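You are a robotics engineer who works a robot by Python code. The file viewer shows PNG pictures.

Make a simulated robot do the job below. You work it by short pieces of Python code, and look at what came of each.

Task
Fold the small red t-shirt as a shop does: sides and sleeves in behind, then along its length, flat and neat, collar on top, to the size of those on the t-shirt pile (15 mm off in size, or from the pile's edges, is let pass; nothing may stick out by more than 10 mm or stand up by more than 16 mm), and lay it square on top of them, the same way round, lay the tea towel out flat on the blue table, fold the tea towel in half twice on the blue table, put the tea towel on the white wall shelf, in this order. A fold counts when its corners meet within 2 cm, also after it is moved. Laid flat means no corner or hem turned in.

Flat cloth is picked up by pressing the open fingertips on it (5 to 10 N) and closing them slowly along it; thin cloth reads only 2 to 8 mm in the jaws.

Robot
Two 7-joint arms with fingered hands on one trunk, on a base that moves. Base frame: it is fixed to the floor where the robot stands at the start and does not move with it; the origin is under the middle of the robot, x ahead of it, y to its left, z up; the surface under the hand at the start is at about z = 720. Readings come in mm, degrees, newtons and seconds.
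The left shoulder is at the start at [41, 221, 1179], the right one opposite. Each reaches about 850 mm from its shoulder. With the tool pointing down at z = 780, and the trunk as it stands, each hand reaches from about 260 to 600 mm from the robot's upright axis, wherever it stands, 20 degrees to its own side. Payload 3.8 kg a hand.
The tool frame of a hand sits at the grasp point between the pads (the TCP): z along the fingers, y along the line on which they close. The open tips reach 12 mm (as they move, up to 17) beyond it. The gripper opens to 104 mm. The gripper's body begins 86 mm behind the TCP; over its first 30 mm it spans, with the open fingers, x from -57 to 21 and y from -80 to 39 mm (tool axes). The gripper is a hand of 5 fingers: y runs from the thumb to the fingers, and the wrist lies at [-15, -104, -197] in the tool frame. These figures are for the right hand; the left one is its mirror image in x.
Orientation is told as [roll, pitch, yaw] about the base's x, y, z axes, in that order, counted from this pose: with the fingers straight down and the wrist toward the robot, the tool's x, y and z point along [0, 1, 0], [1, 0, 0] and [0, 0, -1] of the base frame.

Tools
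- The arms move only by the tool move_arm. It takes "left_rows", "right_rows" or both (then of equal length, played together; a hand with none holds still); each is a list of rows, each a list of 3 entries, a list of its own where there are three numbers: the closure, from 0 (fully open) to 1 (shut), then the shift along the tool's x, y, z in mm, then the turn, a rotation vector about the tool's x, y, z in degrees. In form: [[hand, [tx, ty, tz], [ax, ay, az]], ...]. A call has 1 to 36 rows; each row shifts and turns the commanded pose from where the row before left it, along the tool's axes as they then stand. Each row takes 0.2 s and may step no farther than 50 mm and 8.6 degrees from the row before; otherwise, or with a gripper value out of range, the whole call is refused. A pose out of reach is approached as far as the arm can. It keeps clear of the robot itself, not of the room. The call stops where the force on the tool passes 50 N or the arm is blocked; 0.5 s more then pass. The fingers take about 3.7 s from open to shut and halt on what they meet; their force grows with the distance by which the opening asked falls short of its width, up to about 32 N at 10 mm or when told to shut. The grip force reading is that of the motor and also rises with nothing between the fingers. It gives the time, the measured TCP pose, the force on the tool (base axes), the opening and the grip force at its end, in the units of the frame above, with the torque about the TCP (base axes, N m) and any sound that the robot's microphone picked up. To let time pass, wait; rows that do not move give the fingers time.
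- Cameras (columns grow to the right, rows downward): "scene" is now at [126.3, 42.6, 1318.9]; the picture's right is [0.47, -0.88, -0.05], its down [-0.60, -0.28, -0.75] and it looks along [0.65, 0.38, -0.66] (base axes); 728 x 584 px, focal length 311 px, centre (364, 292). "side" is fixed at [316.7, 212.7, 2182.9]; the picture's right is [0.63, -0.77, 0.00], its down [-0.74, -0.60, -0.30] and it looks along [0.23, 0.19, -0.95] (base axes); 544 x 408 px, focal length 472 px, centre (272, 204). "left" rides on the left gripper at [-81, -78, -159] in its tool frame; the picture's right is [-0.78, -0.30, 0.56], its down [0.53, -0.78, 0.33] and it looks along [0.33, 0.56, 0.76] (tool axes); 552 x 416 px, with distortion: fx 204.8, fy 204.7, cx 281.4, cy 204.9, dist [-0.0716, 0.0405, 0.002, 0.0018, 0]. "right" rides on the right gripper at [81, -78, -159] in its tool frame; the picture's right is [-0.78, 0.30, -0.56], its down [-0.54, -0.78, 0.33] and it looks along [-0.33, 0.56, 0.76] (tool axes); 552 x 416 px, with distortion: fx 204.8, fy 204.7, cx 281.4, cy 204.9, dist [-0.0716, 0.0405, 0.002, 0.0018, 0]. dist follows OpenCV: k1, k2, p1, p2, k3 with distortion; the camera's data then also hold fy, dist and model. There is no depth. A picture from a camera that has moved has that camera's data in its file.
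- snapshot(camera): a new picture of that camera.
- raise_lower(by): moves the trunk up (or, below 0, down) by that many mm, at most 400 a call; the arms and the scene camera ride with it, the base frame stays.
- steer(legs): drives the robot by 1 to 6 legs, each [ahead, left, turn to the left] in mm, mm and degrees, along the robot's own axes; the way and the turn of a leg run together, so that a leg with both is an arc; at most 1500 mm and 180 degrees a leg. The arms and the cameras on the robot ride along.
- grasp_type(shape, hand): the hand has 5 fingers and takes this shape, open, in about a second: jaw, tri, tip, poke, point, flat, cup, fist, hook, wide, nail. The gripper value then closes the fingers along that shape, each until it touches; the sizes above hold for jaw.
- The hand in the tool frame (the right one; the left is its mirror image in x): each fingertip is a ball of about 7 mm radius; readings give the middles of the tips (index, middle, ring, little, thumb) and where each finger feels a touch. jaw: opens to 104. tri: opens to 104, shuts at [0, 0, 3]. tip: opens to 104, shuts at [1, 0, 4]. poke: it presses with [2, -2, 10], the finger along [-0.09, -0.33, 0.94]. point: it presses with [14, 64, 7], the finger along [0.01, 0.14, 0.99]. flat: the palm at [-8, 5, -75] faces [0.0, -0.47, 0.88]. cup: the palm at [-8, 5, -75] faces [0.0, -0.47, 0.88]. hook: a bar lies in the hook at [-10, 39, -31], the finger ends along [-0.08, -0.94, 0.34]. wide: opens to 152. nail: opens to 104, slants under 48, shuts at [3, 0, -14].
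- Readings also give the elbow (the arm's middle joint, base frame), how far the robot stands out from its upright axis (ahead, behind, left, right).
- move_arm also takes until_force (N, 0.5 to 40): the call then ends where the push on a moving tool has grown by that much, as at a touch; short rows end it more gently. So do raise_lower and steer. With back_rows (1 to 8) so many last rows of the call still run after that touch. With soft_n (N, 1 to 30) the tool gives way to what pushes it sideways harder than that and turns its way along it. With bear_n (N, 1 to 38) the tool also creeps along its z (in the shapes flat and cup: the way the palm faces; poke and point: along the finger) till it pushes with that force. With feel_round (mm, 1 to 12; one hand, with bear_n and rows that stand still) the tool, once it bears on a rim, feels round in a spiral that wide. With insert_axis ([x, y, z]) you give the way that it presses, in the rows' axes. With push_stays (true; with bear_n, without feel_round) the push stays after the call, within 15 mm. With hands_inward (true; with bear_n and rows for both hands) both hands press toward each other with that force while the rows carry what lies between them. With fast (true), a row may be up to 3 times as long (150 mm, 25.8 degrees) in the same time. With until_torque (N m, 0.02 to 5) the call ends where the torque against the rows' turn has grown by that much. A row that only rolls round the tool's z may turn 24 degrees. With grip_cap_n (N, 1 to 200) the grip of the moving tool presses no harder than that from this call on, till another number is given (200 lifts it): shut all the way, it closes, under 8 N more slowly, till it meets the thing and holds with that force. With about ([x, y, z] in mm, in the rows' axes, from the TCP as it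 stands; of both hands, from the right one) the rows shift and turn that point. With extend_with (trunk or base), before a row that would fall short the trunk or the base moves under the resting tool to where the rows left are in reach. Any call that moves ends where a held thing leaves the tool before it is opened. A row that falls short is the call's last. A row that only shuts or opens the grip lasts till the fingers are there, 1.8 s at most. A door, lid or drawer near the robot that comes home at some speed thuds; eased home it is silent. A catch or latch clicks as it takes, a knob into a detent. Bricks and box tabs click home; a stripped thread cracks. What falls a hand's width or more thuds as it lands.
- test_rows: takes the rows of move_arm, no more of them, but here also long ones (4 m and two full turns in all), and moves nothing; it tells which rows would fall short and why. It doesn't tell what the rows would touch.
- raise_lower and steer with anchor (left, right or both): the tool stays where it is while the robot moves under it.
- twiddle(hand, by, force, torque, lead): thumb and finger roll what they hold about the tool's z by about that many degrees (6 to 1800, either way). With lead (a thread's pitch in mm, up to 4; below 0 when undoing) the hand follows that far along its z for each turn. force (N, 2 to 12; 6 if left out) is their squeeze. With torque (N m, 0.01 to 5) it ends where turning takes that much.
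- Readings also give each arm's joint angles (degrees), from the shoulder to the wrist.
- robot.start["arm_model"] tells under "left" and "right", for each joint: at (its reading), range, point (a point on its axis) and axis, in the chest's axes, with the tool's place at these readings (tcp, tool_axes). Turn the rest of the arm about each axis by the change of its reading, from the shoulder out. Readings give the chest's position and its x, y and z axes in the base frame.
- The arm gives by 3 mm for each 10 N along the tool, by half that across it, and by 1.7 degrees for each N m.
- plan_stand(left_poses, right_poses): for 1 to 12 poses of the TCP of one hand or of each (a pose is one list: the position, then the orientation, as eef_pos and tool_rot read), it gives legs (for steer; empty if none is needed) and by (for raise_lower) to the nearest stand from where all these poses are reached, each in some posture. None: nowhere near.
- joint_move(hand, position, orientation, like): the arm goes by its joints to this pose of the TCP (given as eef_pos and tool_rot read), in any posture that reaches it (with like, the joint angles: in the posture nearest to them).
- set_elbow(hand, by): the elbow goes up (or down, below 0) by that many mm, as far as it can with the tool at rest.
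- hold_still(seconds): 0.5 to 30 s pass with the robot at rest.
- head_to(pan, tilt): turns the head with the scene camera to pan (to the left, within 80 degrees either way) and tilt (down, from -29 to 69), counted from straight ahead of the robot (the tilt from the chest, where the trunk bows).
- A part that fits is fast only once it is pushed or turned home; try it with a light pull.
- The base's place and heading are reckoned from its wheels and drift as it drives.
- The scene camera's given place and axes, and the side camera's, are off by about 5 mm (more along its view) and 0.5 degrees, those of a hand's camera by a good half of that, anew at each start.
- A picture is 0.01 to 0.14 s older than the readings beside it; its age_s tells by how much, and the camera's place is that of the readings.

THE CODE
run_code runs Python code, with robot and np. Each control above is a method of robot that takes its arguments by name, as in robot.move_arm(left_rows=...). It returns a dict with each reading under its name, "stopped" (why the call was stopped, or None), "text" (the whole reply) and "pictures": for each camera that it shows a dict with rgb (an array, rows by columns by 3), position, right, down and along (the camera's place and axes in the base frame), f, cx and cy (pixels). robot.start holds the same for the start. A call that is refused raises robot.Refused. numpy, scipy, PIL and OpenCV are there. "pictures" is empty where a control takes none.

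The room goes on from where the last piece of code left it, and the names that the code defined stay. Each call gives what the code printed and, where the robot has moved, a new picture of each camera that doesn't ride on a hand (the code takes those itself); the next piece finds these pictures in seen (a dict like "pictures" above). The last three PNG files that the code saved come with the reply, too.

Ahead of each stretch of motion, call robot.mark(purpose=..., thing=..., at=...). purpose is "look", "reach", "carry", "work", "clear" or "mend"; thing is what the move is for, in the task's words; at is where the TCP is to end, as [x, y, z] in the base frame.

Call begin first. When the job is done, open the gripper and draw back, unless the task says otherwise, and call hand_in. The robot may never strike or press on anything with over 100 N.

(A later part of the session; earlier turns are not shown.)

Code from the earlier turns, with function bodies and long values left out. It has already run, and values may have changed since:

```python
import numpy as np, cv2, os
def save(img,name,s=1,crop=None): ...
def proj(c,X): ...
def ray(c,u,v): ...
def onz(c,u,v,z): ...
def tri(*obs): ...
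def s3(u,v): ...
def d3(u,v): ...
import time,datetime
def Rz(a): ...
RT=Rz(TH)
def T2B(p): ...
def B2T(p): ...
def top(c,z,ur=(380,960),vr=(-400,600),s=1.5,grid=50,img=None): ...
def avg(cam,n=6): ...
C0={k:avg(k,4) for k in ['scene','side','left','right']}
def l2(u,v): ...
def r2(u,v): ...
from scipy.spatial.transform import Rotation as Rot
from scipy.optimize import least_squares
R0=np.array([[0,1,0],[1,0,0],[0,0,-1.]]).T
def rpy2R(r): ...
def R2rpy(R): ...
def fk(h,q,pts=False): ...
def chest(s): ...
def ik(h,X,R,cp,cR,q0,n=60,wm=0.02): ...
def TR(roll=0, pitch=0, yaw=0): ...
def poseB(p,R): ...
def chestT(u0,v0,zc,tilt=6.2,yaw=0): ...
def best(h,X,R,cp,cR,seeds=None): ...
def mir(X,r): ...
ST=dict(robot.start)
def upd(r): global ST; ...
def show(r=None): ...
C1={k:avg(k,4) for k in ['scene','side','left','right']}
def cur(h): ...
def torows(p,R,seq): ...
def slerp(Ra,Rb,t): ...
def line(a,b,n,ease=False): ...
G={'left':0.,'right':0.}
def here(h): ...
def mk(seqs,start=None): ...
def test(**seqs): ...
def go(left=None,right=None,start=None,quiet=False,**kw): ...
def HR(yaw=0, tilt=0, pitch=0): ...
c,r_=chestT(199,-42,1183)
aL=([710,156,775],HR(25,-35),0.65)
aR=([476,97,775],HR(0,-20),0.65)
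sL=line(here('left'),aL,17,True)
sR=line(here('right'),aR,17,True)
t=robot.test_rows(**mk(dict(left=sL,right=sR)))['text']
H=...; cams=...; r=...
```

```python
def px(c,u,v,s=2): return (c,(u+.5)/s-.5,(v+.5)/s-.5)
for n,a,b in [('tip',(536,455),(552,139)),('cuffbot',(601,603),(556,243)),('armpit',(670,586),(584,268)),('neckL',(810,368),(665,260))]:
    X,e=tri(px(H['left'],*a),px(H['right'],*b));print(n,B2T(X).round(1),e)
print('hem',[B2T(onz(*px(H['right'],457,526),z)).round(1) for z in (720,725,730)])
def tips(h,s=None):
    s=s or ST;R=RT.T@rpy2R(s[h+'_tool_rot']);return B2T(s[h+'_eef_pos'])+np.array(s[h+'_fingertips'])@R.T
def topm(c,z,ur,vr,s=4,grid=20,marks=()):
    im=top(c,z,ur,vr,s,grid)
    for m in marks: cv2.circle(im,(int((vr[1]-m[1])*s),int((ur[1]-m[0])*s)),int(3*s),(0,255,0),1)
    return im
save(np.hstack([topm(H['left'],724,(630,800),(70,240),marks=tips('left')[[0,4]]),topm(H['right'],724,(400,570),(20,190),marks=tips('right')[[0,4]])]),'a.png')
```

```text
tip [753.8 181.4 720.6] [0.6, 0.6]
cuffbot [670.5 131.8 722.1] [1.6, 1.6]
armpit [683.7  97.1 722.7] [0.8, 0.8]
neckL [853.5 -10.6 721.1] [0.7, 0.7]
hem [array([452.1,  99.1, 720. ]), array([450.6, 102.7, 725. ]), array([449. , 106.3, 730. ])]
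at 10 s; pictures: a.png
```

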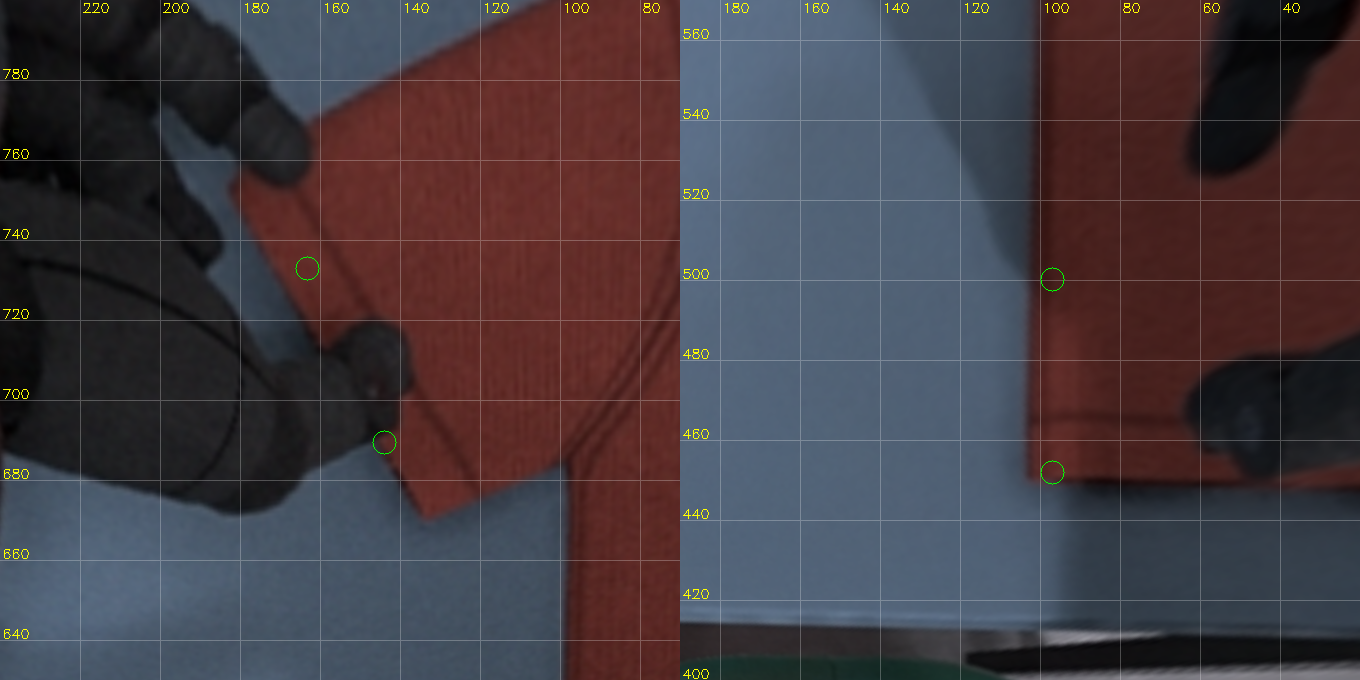

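```python
pL=([717.5,148,737],HR(30,-24,1.5),0.65);pR=([484,90,737],HR(0,-20,0.5),0.65)
r=go(line(here('left'),pL,4,True),line(here('right'),pR,4,True))
still=lambda g,n:[[float(g),[0,0,0],[0,0,0]] for i in range(n)]
r=upd(robot.move_arm(left_rows=still(.65,5),right_rows=still(.65,5),bear_n=6));print(r['text']);show()
print(tips('left')[[0,4]].round(1),tips('right')[[0,4]].round(1))
H=cams()
```

```text
t 11.2 stopped None
  left T [716.2 148.4 737.5] rpyT [-23.9  -1.3  29.8] F [ 0.2 -0.9  0.3] w 35.1 gf 0.0 q [  81.   52. -120.  104.   10.  -48.  138.] elb [ 433.  391. 1114.]
  right T [483.9  89.5 736.7] rpyT [-20.2  -0.3   0.1] F [ 0.   0.3 -0.2] w 35.9 gf 0.0 q [  64.  -16. -114.   85. -149.  105.  -76.] elb [ 465. -159. 1025.]
time: 12.7
left_eef_pos: [629.0, 375.4, 735.3]
left_tool_rot: [-24.1, -1.2, 49.0]
left_force: [-0.2, 0.0, 5.5]
left_mean force: [-0.23, -0.2, 4.16]
left_moment: [0.0, 0.14, 0.06]
left_grip_width: 34.3
left_grip_force: 0.0
left_shape: tip
left_fingertips: [[0.6, 25.2, 4.6], [9.3, -4.3, -46.5], [25.2, -6.2, -55.2], [37.2, -7.9, -60.6], [-1.1, -24.6, 2.7]]
left_touch: [-, -, -, -, [5.7, -26.1, 12.2]]
left_joint angles: [80.8, 51.1, -119.1, 102.8, 9.7, -47.8, 138.6]
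left_elbow: [280.9, 510.0, 1111.9]
right_eef_pos: [426.7, 242.8, 731.5]
right_tool_rot: [-20.1, -0.2, 19.3]
right_force: [-0.5, 1.2, 7.6]
right_mean force: [-0.42, 0.84, 3.69]
right_moment: [-0.05, 0.13, -0.01]
right_grip_width: 34.7
right_grip_force: 0.0
right_shape: tip
right_fingertips: [[0.5, 23.9, 3.2], [-8.8, -3.8, -46.6], [-25.3, -6.9, -54.5], [-36.7, -8.5, -61.8], [-1.6, -24.9, 3.0]]
right_joint angles: [64.1, -15.7, -114.3, 84.2, -149.4, 104.5, -76.0]
right_elbow: [489.9, 2.1, 1024.1]
left joints allow a turn about the tool's z of: [50.0, -110.0]
right joints allow a turn about the tool's z of: [10.0, -90.0]
trunk travel left (down, up): [-255.0, 201.0]
robot x, y, heading: [200.2, 24.8, 18.8]
stands out: [560.0, 390.0, 510.0, 320.0]
chest position: [200.7, 26.2, 1183.5]
chest axes: [[0.9406, 0.3224, -0.1064], [-0.3243, 0.946, 0.0], [0.1007, 0.0346, 0.9943]]
head pan, tilt: [-0.1, 49.9]
t 12.7 stopped None
  left T [717.7 146.4 735.3] rpyT [-24.1  -1.2  29.7] F [-0.2  0.1  5.5] w 34.3 gf 0.0 q [  81.   51. -119.  103.   10.  -48.  139.] elb [ 434.  388. 1112.]
  right T [483.   88.1 731.5] rpyT [-20.1  -0.2  -0. ] F [-0.1  1.3  7.6] w 34.7 gf 0.0 q [  64.  -16. -114.   84. -149.  104.  -76.] elb [ 463. -160. 1024.]
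[[740.4 157.8 731.4]
 [697.4 132.4 732.8]] [[506.9  87.5 728.4]
 [458.1  85.6 729.1]]
at 13 s; pictures: scene, side, a.png, b.png
```

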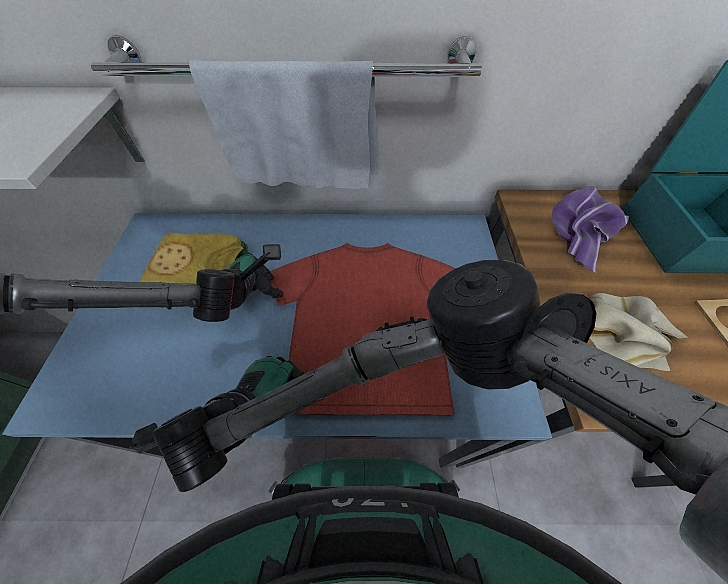

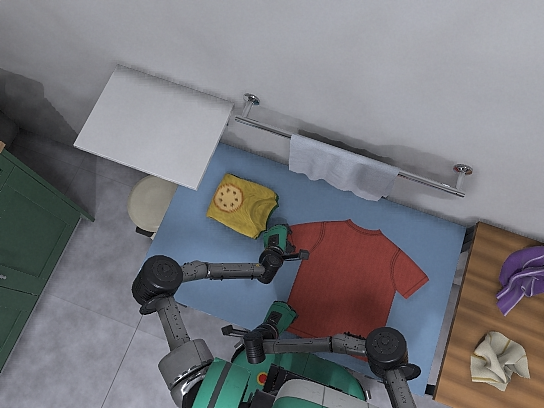

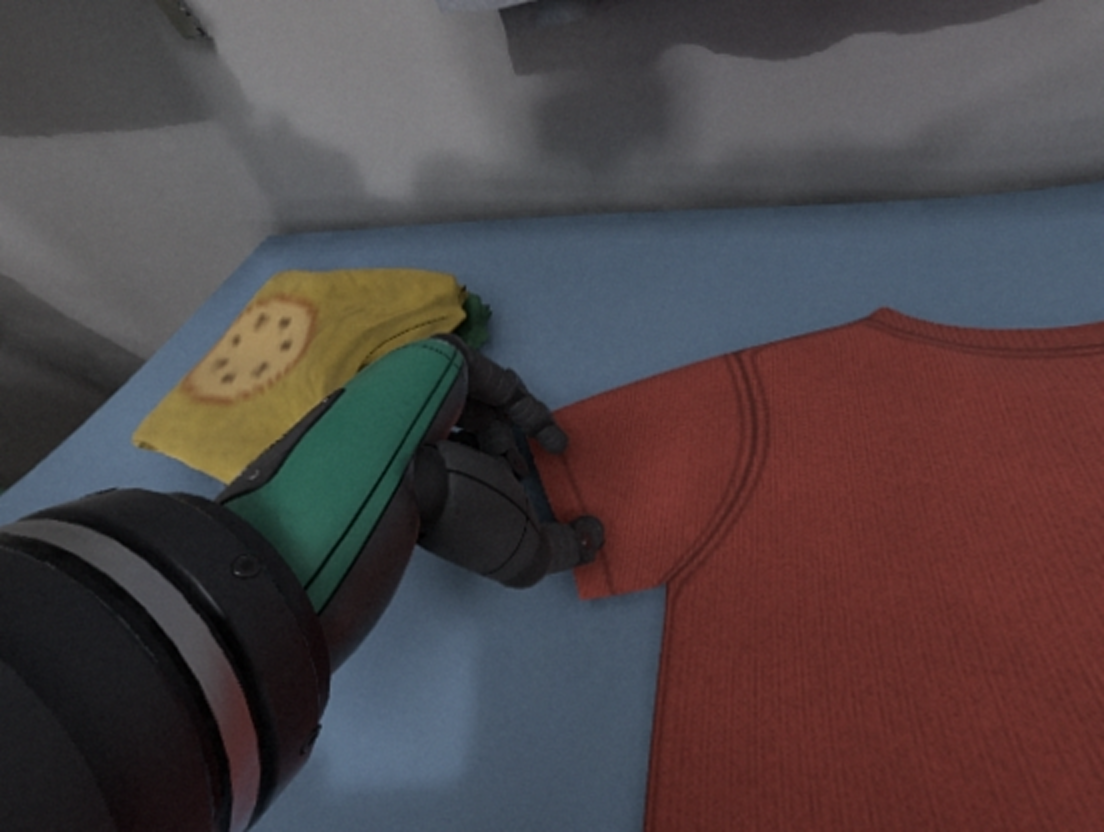

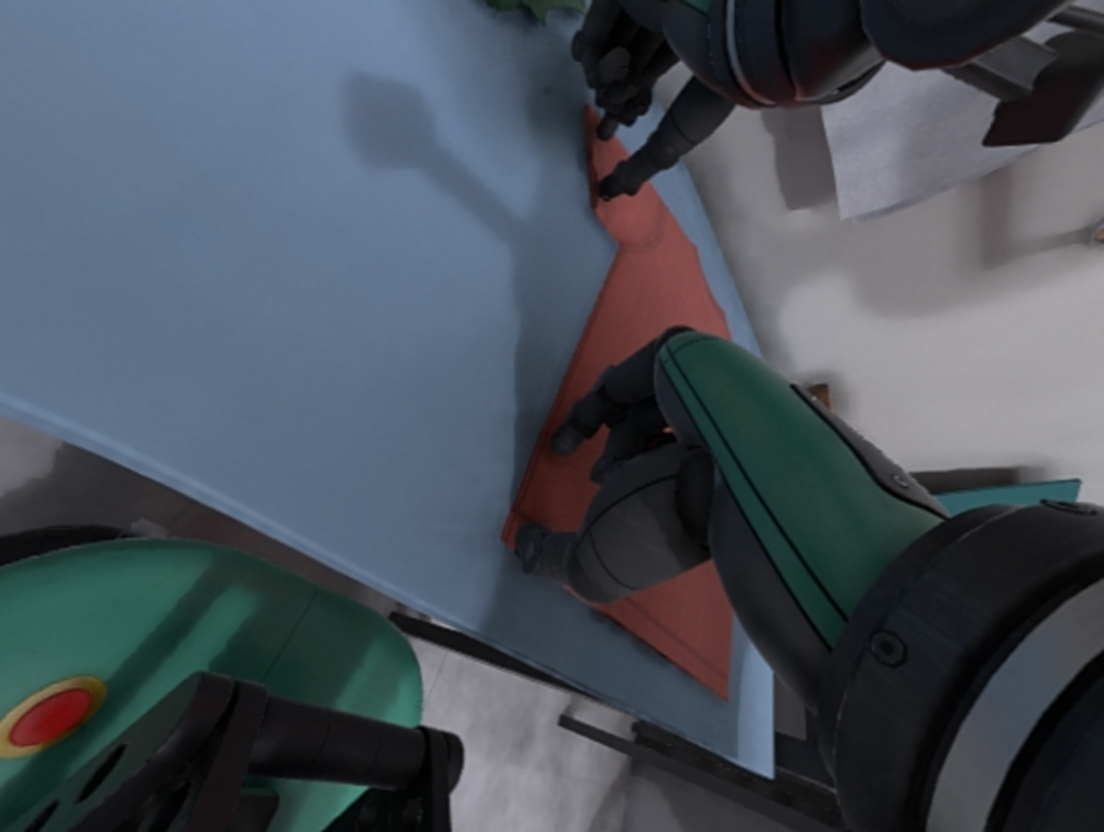

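```python
def info(h):
    s=ST;R=rpy2R(s[h+'_tool_rot']);F=np.array(s[h+'_force']);M=np.array(s[h+'_moment'])
    print(' ',h,'Ftool',(R.T@F).round(1),'Mtool',(R.T@M).round(3),'tips',np.array(s[h+'_fingertips'])[[0,4]].tolist(),'tipz',tips(h)[[0,4],2].round(1),'touch',s.get(h+'_touch'))
_upd=upd
def upd(r):
    for h in ('left','right'):
        if h+'_eef_pos' in r: ST.pop(h+'_touch',None)
    return _upd(r)
def rock(h,deg,n):
    p,R=cur(h);ax=np.cross(R[:,1],[0,0,-1]);ax/=np.linalg.norm(ax)
    return R.T@ax*deg/n
rl=[[.65,[0,0,-.8],list(map(float,rock('left',4.5,2)))]]*2+still(.65,3)
rr=[[.65,[0,0,-.8],list(map(float,rock('right',4.5,2)))]]*2+still(.65,3)
for x in (rl,rr):
    for k in range(2): x[k]=[.65,[0,0,.6],x[k][2]]
r=upd(robot.move_arm(left_rows=rl,right_rows=rr,bear_n=7));show();info('left');info('right')
```

```text
t 14.1 stopped None
  left T [719.1 145.8 735.2] rpyT [-24.1   2.4  29.9] F [ 0.2 -0.1  6.5] w 37.8 gf 0.0 q [  82.   51. -119.  102.   16.  -45.  136.] elb [ 435.  389. 1116.]
  right T [484.8  87.4 731.7] rpyT [-19.9   3.4  -0. ] F [-0.3  0.7  7. ] w 38.2 gf 0.0 q [  65.  -14. -112.   84. -147.  103.  -78.] elb [ 466. -165. 1025.]
  left Ftool [-2.8 -0.1 -5.9] Mtool [-0.209  0.117 -0.011] tips [[0.6, 25.2, 4.6], [-0.4, -25.6, 3.0]] tipz [729.7 733.7] touch [[5.3, 25.9, 10.9], None, None, None, None]
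  right Ftool [-1.7 -0.7 -6.8] Mtool [-0.29  -0.01   0.063] tips [[-0.3, 24.9, 2.8], [0.0, -26.3, 3.2]] tipz [727.7 730.3] touch [[3.4, 25.3, 12.5], None, None, None, None]
at 14 s; pictures: scene, side
```

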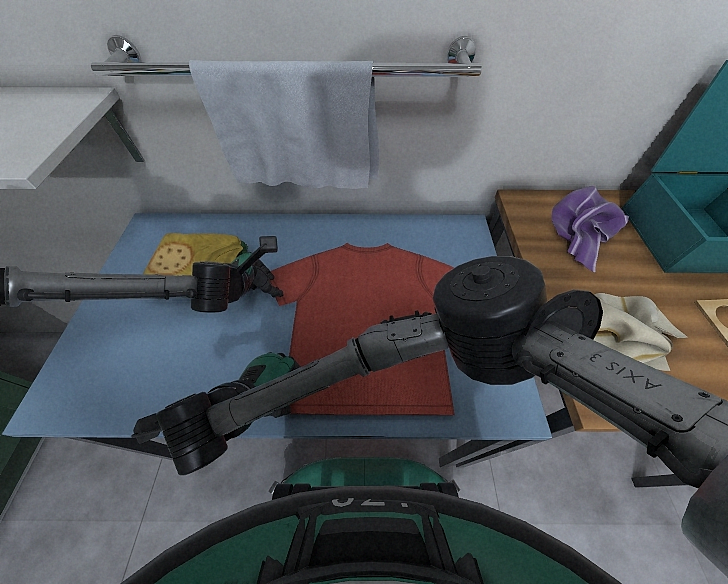

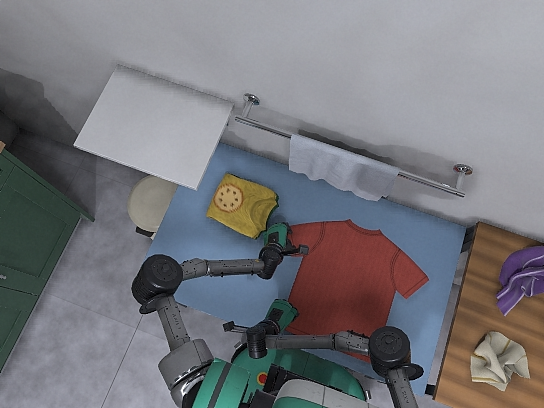

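```python
gs=np.linspace(.65,1,9)[1:]
rl=[[.65,[0,0,0],list(map(float,rock('left',-1.1,1)))]]+[[float(g),[0,0,0],[0,0,0]] for g in gs]+still(1,3)
rr=[[.65,[0,0,0],list(map(float,rock('right',-1.5,1)))]]+[[float(g),[0,2.0,0],[0,0,0]] for g in gs]+still(1,3)
t0=time.time()
r=upd(robot.move_arm(left_rows=rl,right_rows=rr,bear_n=7));G.update(left=1,right=1);show();info('left');info('right');print(time.time()-t0)
def zoomcams(names=('left','right'),s=4):
    out={};ims=[]
    for n in names:
        out[n]=avg(n,3);save(out[n]['rgb'],{'left':'a.png','right':'b.png'}[n],s,(150,130,420,360))
    return out
H=zoomcams()
```

```text
t 16.6 stopped None
  left T [718.7 144.  732.9] rpyT [-24.2   1.7  29.8] F [-0.7 -1.7  8.3] w 8.6 gf 31.4 q [  81.   51. -119.  101.   14.  -45.  136.] elb [ 436.  386. 1113.]
  right T [498.4  86.8 730.4] rpyT [-19.8   2.5   0.1] F [-1.7  0.7  7.5] w 7.8 gf 31.8 q [  66.  -14. -113.   83. -147.  101.  -79.] elb [ 469. -166. 1029.]
  left Ftool [-4.4 -1.7 -7.1] Mtool [-0.041  0.075 -0.061] tips [[-1.8, 8.4, 1.9], [-0.1, -7.1, 0.6]] tipz [731.7 732.6] touch [[2.8, 7.6, 10.5], None, None, None, None]
  right Ftool [-1.9 -2.  -7.2] Mtool [-0.059 -0.001  0.021] tips [[1.4, 6.2, 2.0], [0.3, -7.4, 1.4]] tipz [727.8 729.3] touch [[5.0, 7.3, 11.0], None, None, None, None]
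42.136446475982666
at 17 s; pictures: scene, side, a.png, b.png
```

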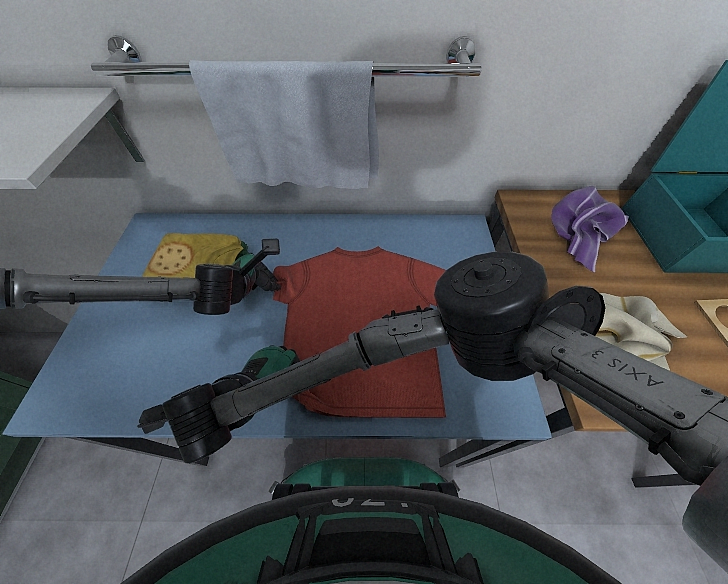

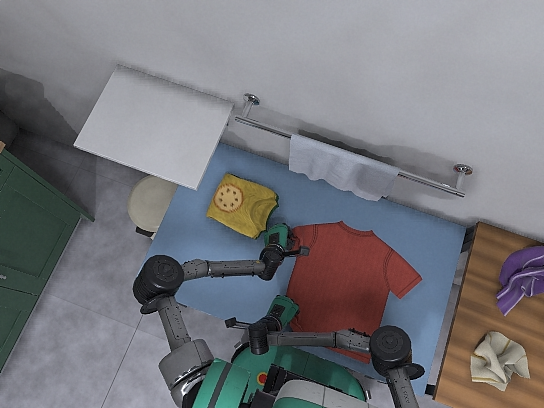

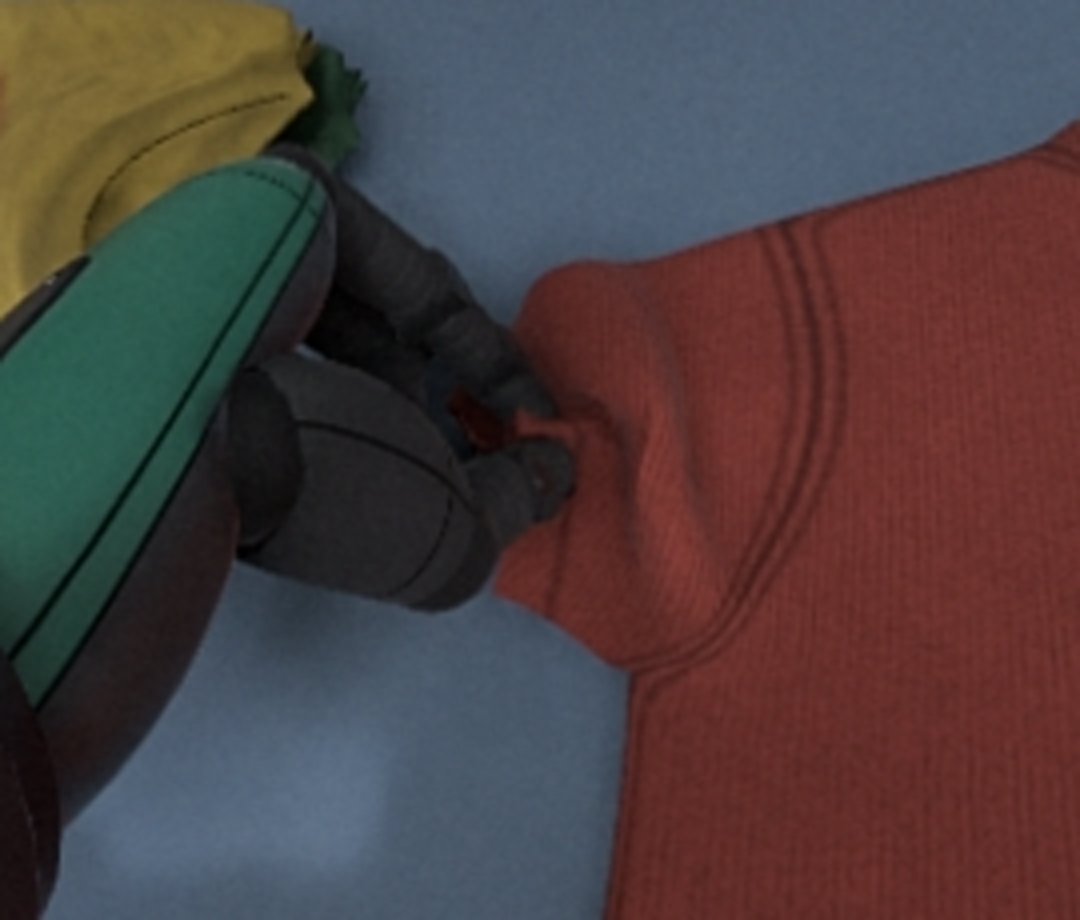

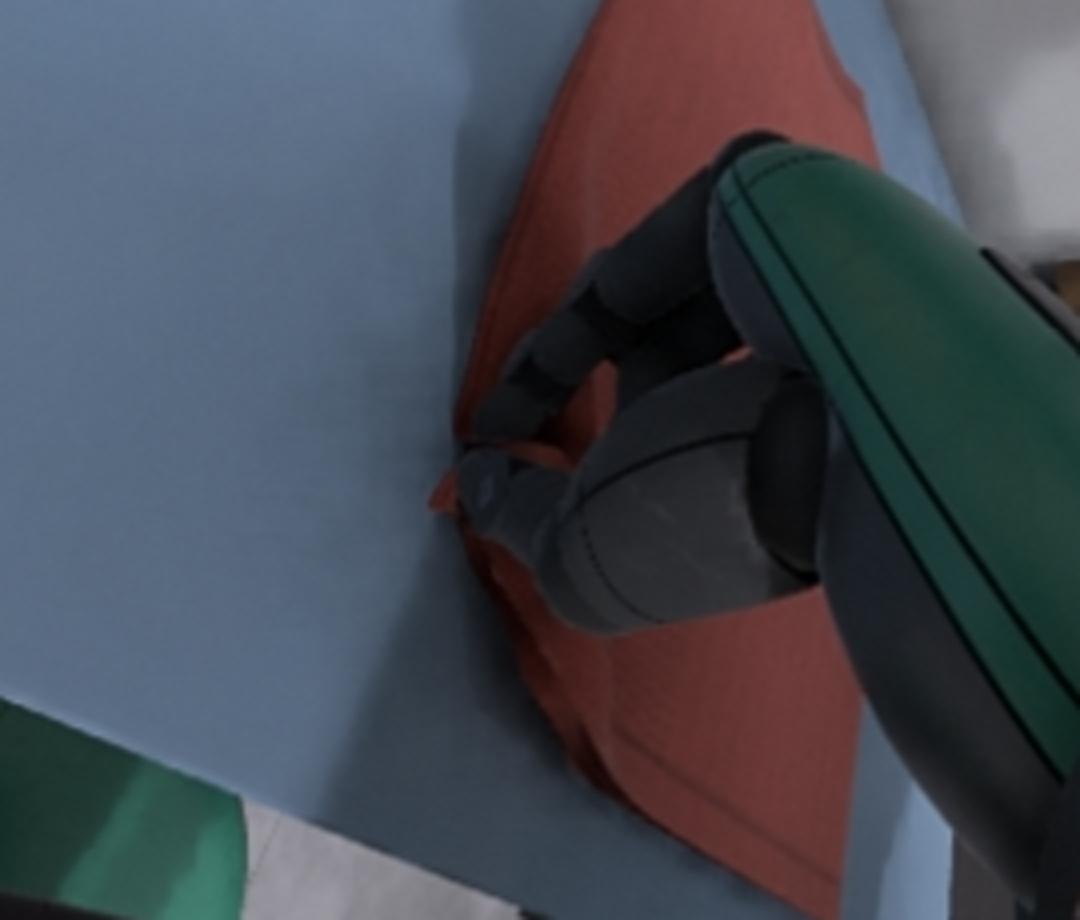

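```python
def rp(c,z,x,y): return proj(c,T2B([960-y/1.5,600-x/1.5,z]))
obsS={k:rp(C1['scene'],722,*v) for k,v in dict(hemL=(743,763),hemR=(1204,771),armL=(745,408),armR=(1211,415),cbL=(690,431),cbR=(1265,439),tipL=(613,305),tipR=(1345,316),nL=(905,152),nR=(1057,154),NR=(1444,828)).items()}
obsR={k:rp(C1['right'],722,*v) for k,v in dict(hemL=(738,775),hemR=(1192,783),armL=(741,423),cbL=(688,446),tipL=(611,321),nL=(899,172),nR=(1051,174),NR=(1432,836)).items()}
obsD={k:rp(C0['side'],730,*v) for k,v in dict(hemL=(741,776),armL=(742,431),armR=(1196,435),cbL=(687,452),cbR=(1248,458),tipL=(613,330),tipR=(1326,337),nL=(895,183),nR=(1044,183),NR=(1426,831)).items()}
hand=dict(tipL=(753.8,181.4),cbL=(670.5,131.8),armL=(683.7,97.1),nL=(853.5,-10.6),hemL=(451.5,100.5))
def corr(c,x):
    A=np.array([c['right'],c['down'],c['along']]).T
    c2=dict(c);c2['position']=np.array(c['position'])+A@x[:3];A2=A@Rot.from_rotvec(np.radians(x[3:6])).as_matrix()
    c2['right'],c2['down'],c2['along']=A2.T;return c2
names=list(obsS)
def res(x):
    pts={k:T2B([*x[18+2*i:20+2*i],720 if k=='NR' else 722]) for i,k in enumerate(names)};o=[]
    for j,(c,ob,sg,pr) in enumerate([(C1['scene'],obsS,.5,[5,5,9,.5,.5,.5]),(C0['side'],obsD,.4,[8,8,9,.7,.7,.7]),(C1['right'],obsR,.4,[4,4,5,.6,.6,.6])]):
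        cc=corr(c,x[6*j:6*j+6])
        for k,p in ob.items(): o+=list((proj(cc,pts[k])-p)/sg)
        o+=list(x[6*j:6*j+6]/pr)
    for k,p in hand.items(): o+=list((B2T(pts[k])[:2]-p)/2.)
    return np.array(o)
x0=np.r_[np.zeros(18),np.concatenate([B2T(onz(C1['scene'],*obsS[k],722))[:2] for k in names])]
sol=least_squares(res,x0);print(sol.cost,sol.x[:18].reshape(3,6).round(2));SH={k:sol.x[18+2*i:20+2*i] for i,k in enumerate(names)}
print({k:v.round(1).tolist() for k,v in SH.items()})
CX={'scene':sol.x[:6],'side':sol.x[6:12]}
def cam(n,k=3):
    c=avg(n,k);return corr(c,CX[n]) if n in CX else c
sc=cam('scene');sd=cam('side')
save(np.hstack([top(sc,722,(400,900),(-330,230),1.5),top(sd,722,(400,900),(-330,230),1.5)]),'a.png')
save(np.hstack([top(H['left'],722,(400,900),(-330,230),1.5),top(H['right'],722,(400,900),(-330,230),1.5)]),'b.png')
```

```text
7.923443397390945 [[ 1.65  1.39  7.35 -0.14  0.28  0.14]
 [-0.49 -2.22 -9.8   0.23  0.51  0.48]
 [ 1.75 -0.16  4.85  0.04  0.63 -0.03]]
{'hemL': [451.6, 99.2], 'hemR': [445.0, -204.0], 'armL': [684.8, 96.4], 'armR': [679.2, -210.5], 'cbL': [670.3, 132.5], 'cbR': [663.3, -245.8], 'tipL': [753.3, 182.5], 'tipR': [744.4, -299.2], 'nL': [852.4, -9.5], 'nR': [851.0, -110.0], 'NR': [408.2, -364.2]}
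at 17 s; pictures: a.png, b.png
```

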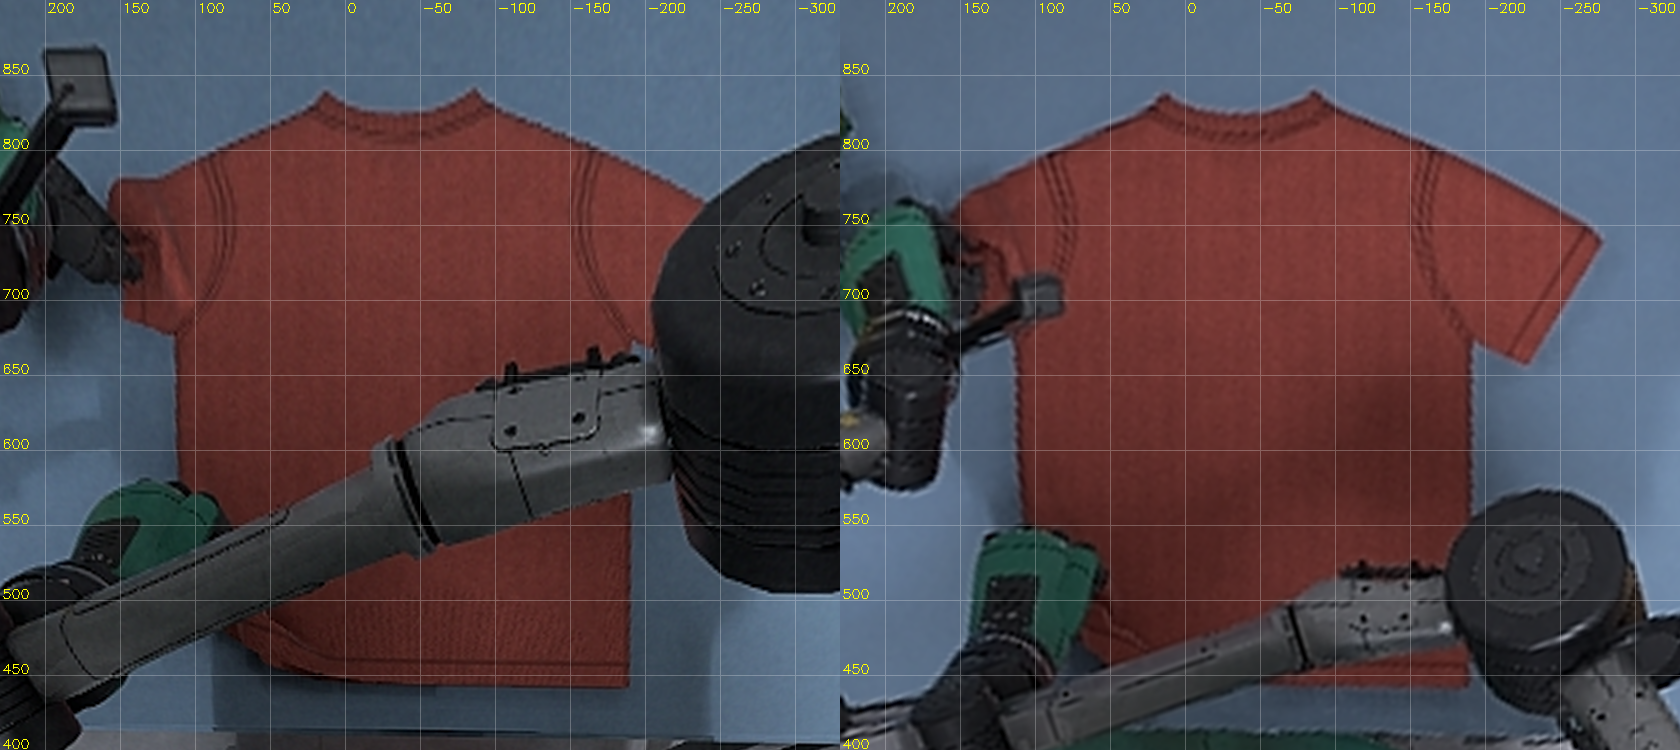

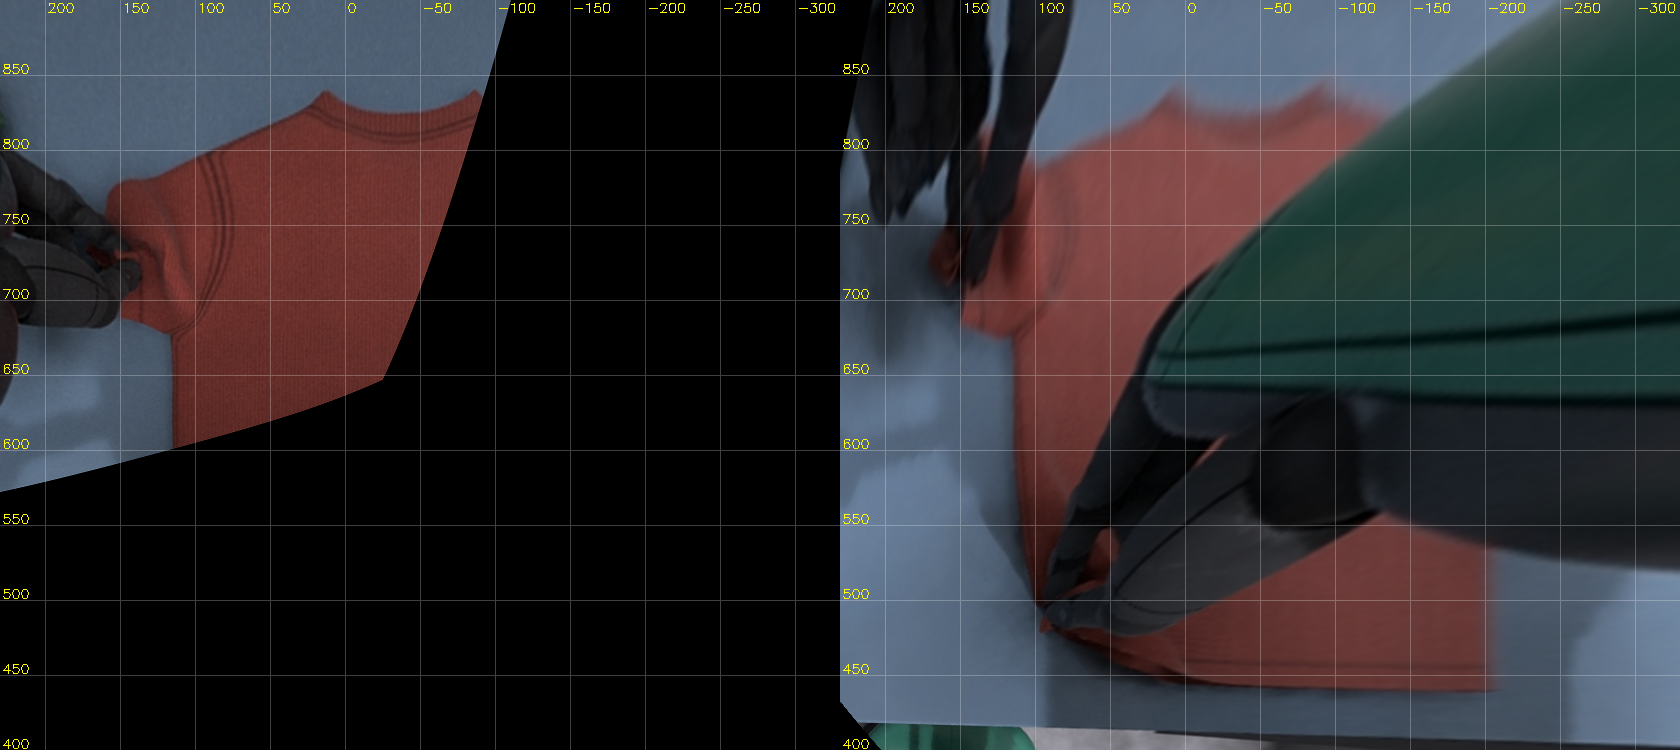

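```python
def arc(a,b,n,hk=.85,h=None,rot=None):
    p0=np.array(a[0],float);p1=np.array(b[0],float);r=np.linalg.norm((p1-p0)[:2])/2;out=[]
    for i in range(1,n+1):
        t=i/n;te=t*t*(3-2*t)*.5+.5*t;th=np.pi*te;s=(1-np.cos(th))/2
        p=p0*(1-s)+p1*s;p[2]+=(h if h is not None else hk*r)*np.sin(th)
        out.append((p,slerp(a[1],b[1],te),a[2]*(1-t)+b[2]*t))
    return out
eL=([719,-45,742],HR(-22,35),1);eR=([496,12,741],HR(0,45),1)
sL=arc(here('left'),eL,18,.78);sR=arc(here('right'),eR,18,.8)
t=robot.test_rows(**mk(dict(left=sL,right=sR)))['text'];print(t)
def both(z=724,ur=(400,900),vr=(-330,230),s=1.5,name='c.png'):
    global sc,sd
    sc=cam('scene');sd=cam('side')
    save(np.hstack([top(sc,z,ur,vr,s),top(sd,z,ur,vr,s)]),name)
if t.startswith('every'):
    robot.mark(purpose='work',thing='small red t-shirt: fold left side and sleeve in',at=[float(x) for x in T2B(eL[0])])
    r=go(sL,sR);info('left');info('right')
    H=cams();both()
```

```text
right hand would fall short: row 13, 14, 15, 16, 17, 18 (row 13: joint 3, 5 at its end (1 is at the shoulder); short by 7.0 mm and 4.0 degrees; another posture of the arm reaches the last pose; with extend_with the robot looks for a place from which the rows are in reach)
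left fingertips at the last pose, as now bent (base frame): [[702.0, 195.0, 734.0], [691.0, 170.0, 790.0], [690.0, 179.0, 805.0], [689.0, 186.0, 816.0], [687.0, 197.0, 736.0]]
right fingertips at the last pose, as now bent (base frame): [[471.0, 181.0, 739.0], [478.0, 130.0, 774.0], [483.0, 114.0, 767.0], [485.0, 102.0, 763.0], [458.0, 174.0, 738.0]]
at 17 s; pictures: scene, side
```

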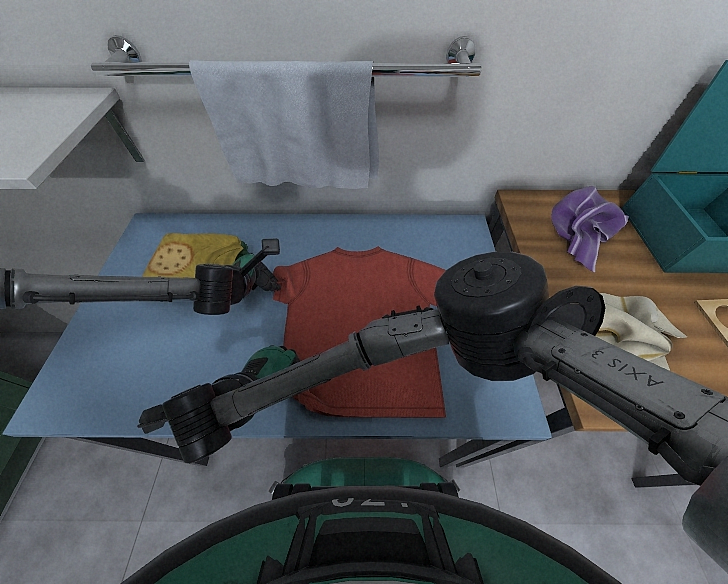

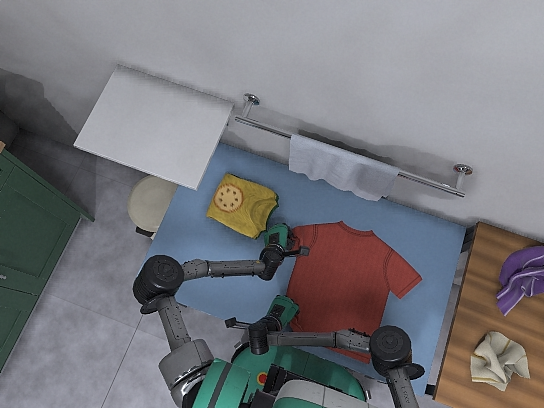

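```python
for yaw,tilt,pit in [(0,30,0),(-20,45,0),(-20,35,0),(-35,40,0),(20,45,0),(0,45,-15),(0,45,15),(-20,40,-15),(-20,40,15)]:
    eR=([496,12,741],HR(yaw,tilt,pit),1);sR=arc(here('right'),eR,18,.8)
    t=robot.test_rows(**mk(dict(left=sL,right=sR)))['text'];print(yaw,tilt,pit,t.split('\n')[0][:170])
```

```text
0 30 0 right hand would fall short: row 15, 16, 17 (row 15: joint 3, 5 at its end (1 is at the shoulder); short by 4.0 mm and 2.0 degrees; another posture of the arm reaches the
-20 45 0 right hand would fall short: row 15, 16, 17, 18 (row 15: joint 3, 5 at its end (1 is at the shoulder); short by 5.0 mm and 3.0 degrees; another posture of the arm reaches
-20 35 0 right hand would fall short: row 18 (row 18: joint 3, 5 at its end (1 is at the shoulder); short by 5.0 mm and 2.0 degrees; another posture of the arm reaches the last po
-35 40 0 every row is in reach
20 45 0 right hand would fall short: row 12, 13, 14, 15, 16, 17 (row 12: joint 5 at its end (1 is at the shoulder); short by 7.0 mm and 4.0 degrees; another posture of the arm re
0 45 -15 right hand would fall short: row 14, 15, 16, 17 (row 14: joint 5 at its end (1 is at the shoulder); short by 6.0 mm and 4.0 degrees; another posture of the arm reaches th
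0 45 15 right hand would fall short: row 12, 13, 14, 15, 16, 17, 18 (row 12: joint 3, 5 at its end (1 is at the shoulder); short by 8.0 mm and 4.0 degrees; another posture of the
-20 40 -15 right hand would fall short: row 16, 17 (row 16: joint 3, 5 at its end (1 is at the shoulder); short by 3.0 mm and 2.0 degrees; another posture of the arm reaches the las
-20 40 15 right hand would fall short: row 15, 16, 17, 18 (row 15: joint 3, 5 at its end (1 is at the shoulder); short by 6.0 mm and 4.0 degrees; another posture of the arm reaches
at 17 s; pictures: scene, side
```

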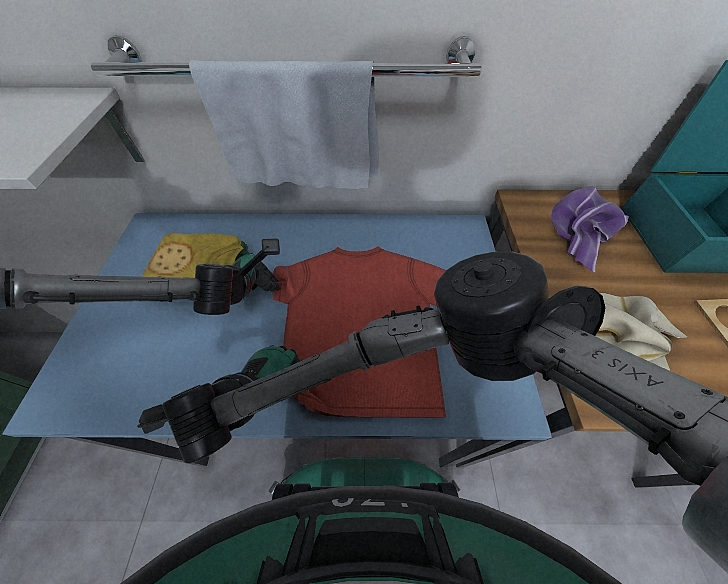

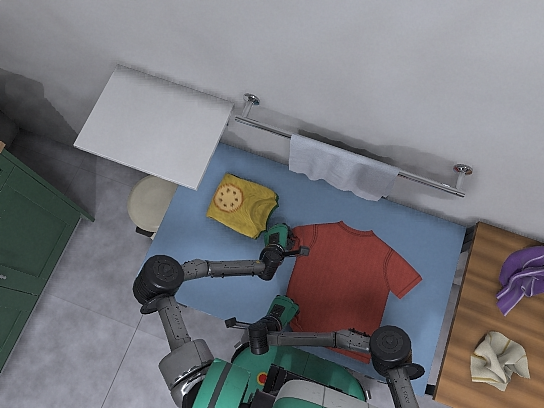

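```python
eR=([496,12,741],HR(-34,40),1);sR=arc(here('right'),eR,18,.8)
t=robot.test_rows(**mk(dict(left=sL,right=sR)))['text'];print(t)
if t.startswith('every'):
    robot.mark(purpose='work',thing='small red t-shirt: fold left side and sleeve in',at=[float(x) for x in T2B(eL[0])])
    r=go(sL,sR);info('left');info('right')
    H=cams();both()
```

```text
every row is in reach
left fingertips at the last pose, as now bent (base frame): [[702.0, 195.0, 734.0], [691.0, 170.0, 790.0], [690.0, 179.0, 805.0], [689.0, 186.0, 816.0], [687.0, 197.0, 736.0]]
right fingertips at the last pose, as now bent (base frame): [[473.0, 177.0, 739.0], [451.0, 134.0, 778.0], [446.0, 118.0, 773.0], [441.0, 106.0, 770.0], [458.0, 178.0, 738.0]]
t 20.8 stopped None
  left T [720.1 -44.9 737.8] rpyT [ 35.    0.3 -22. ] F [-0.5 -0.   2.1] w 6.2 gf 13.8 q [  80.    4. -118.   78.   28.  -75.   69.] elb [ 517.  171. 1084.]
  right T [497.8  11.8 739.1] rpyT [ 39.6  -0.1 -34. ] F [0.2 0.2 0.7] w 6.2 gf 14.2 q [  85.   -7. -144.  115. -164.   94.   21.] elb [ 515. -212. 1099.]
  left Ftool [ 1.  -0.5 -1.8] Mtool [-0.001 -0.02  -0.   ] tips [[-1.3, 8.3, 2.8], [-0.8, -7.0, 1.8]] tipz [734.7 735.9] touch None
  right Ftool [ 0.6  0.  -0.4] Mtool [-0.03  -0.005  0.001] tips [[2.0, 7.2, 3.4], [-1.8, -7.7, 2.6]] tipz [737.8 735.9] touch None
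at 21 s; pictures: scene, side, a.png, b.png, c.png
```

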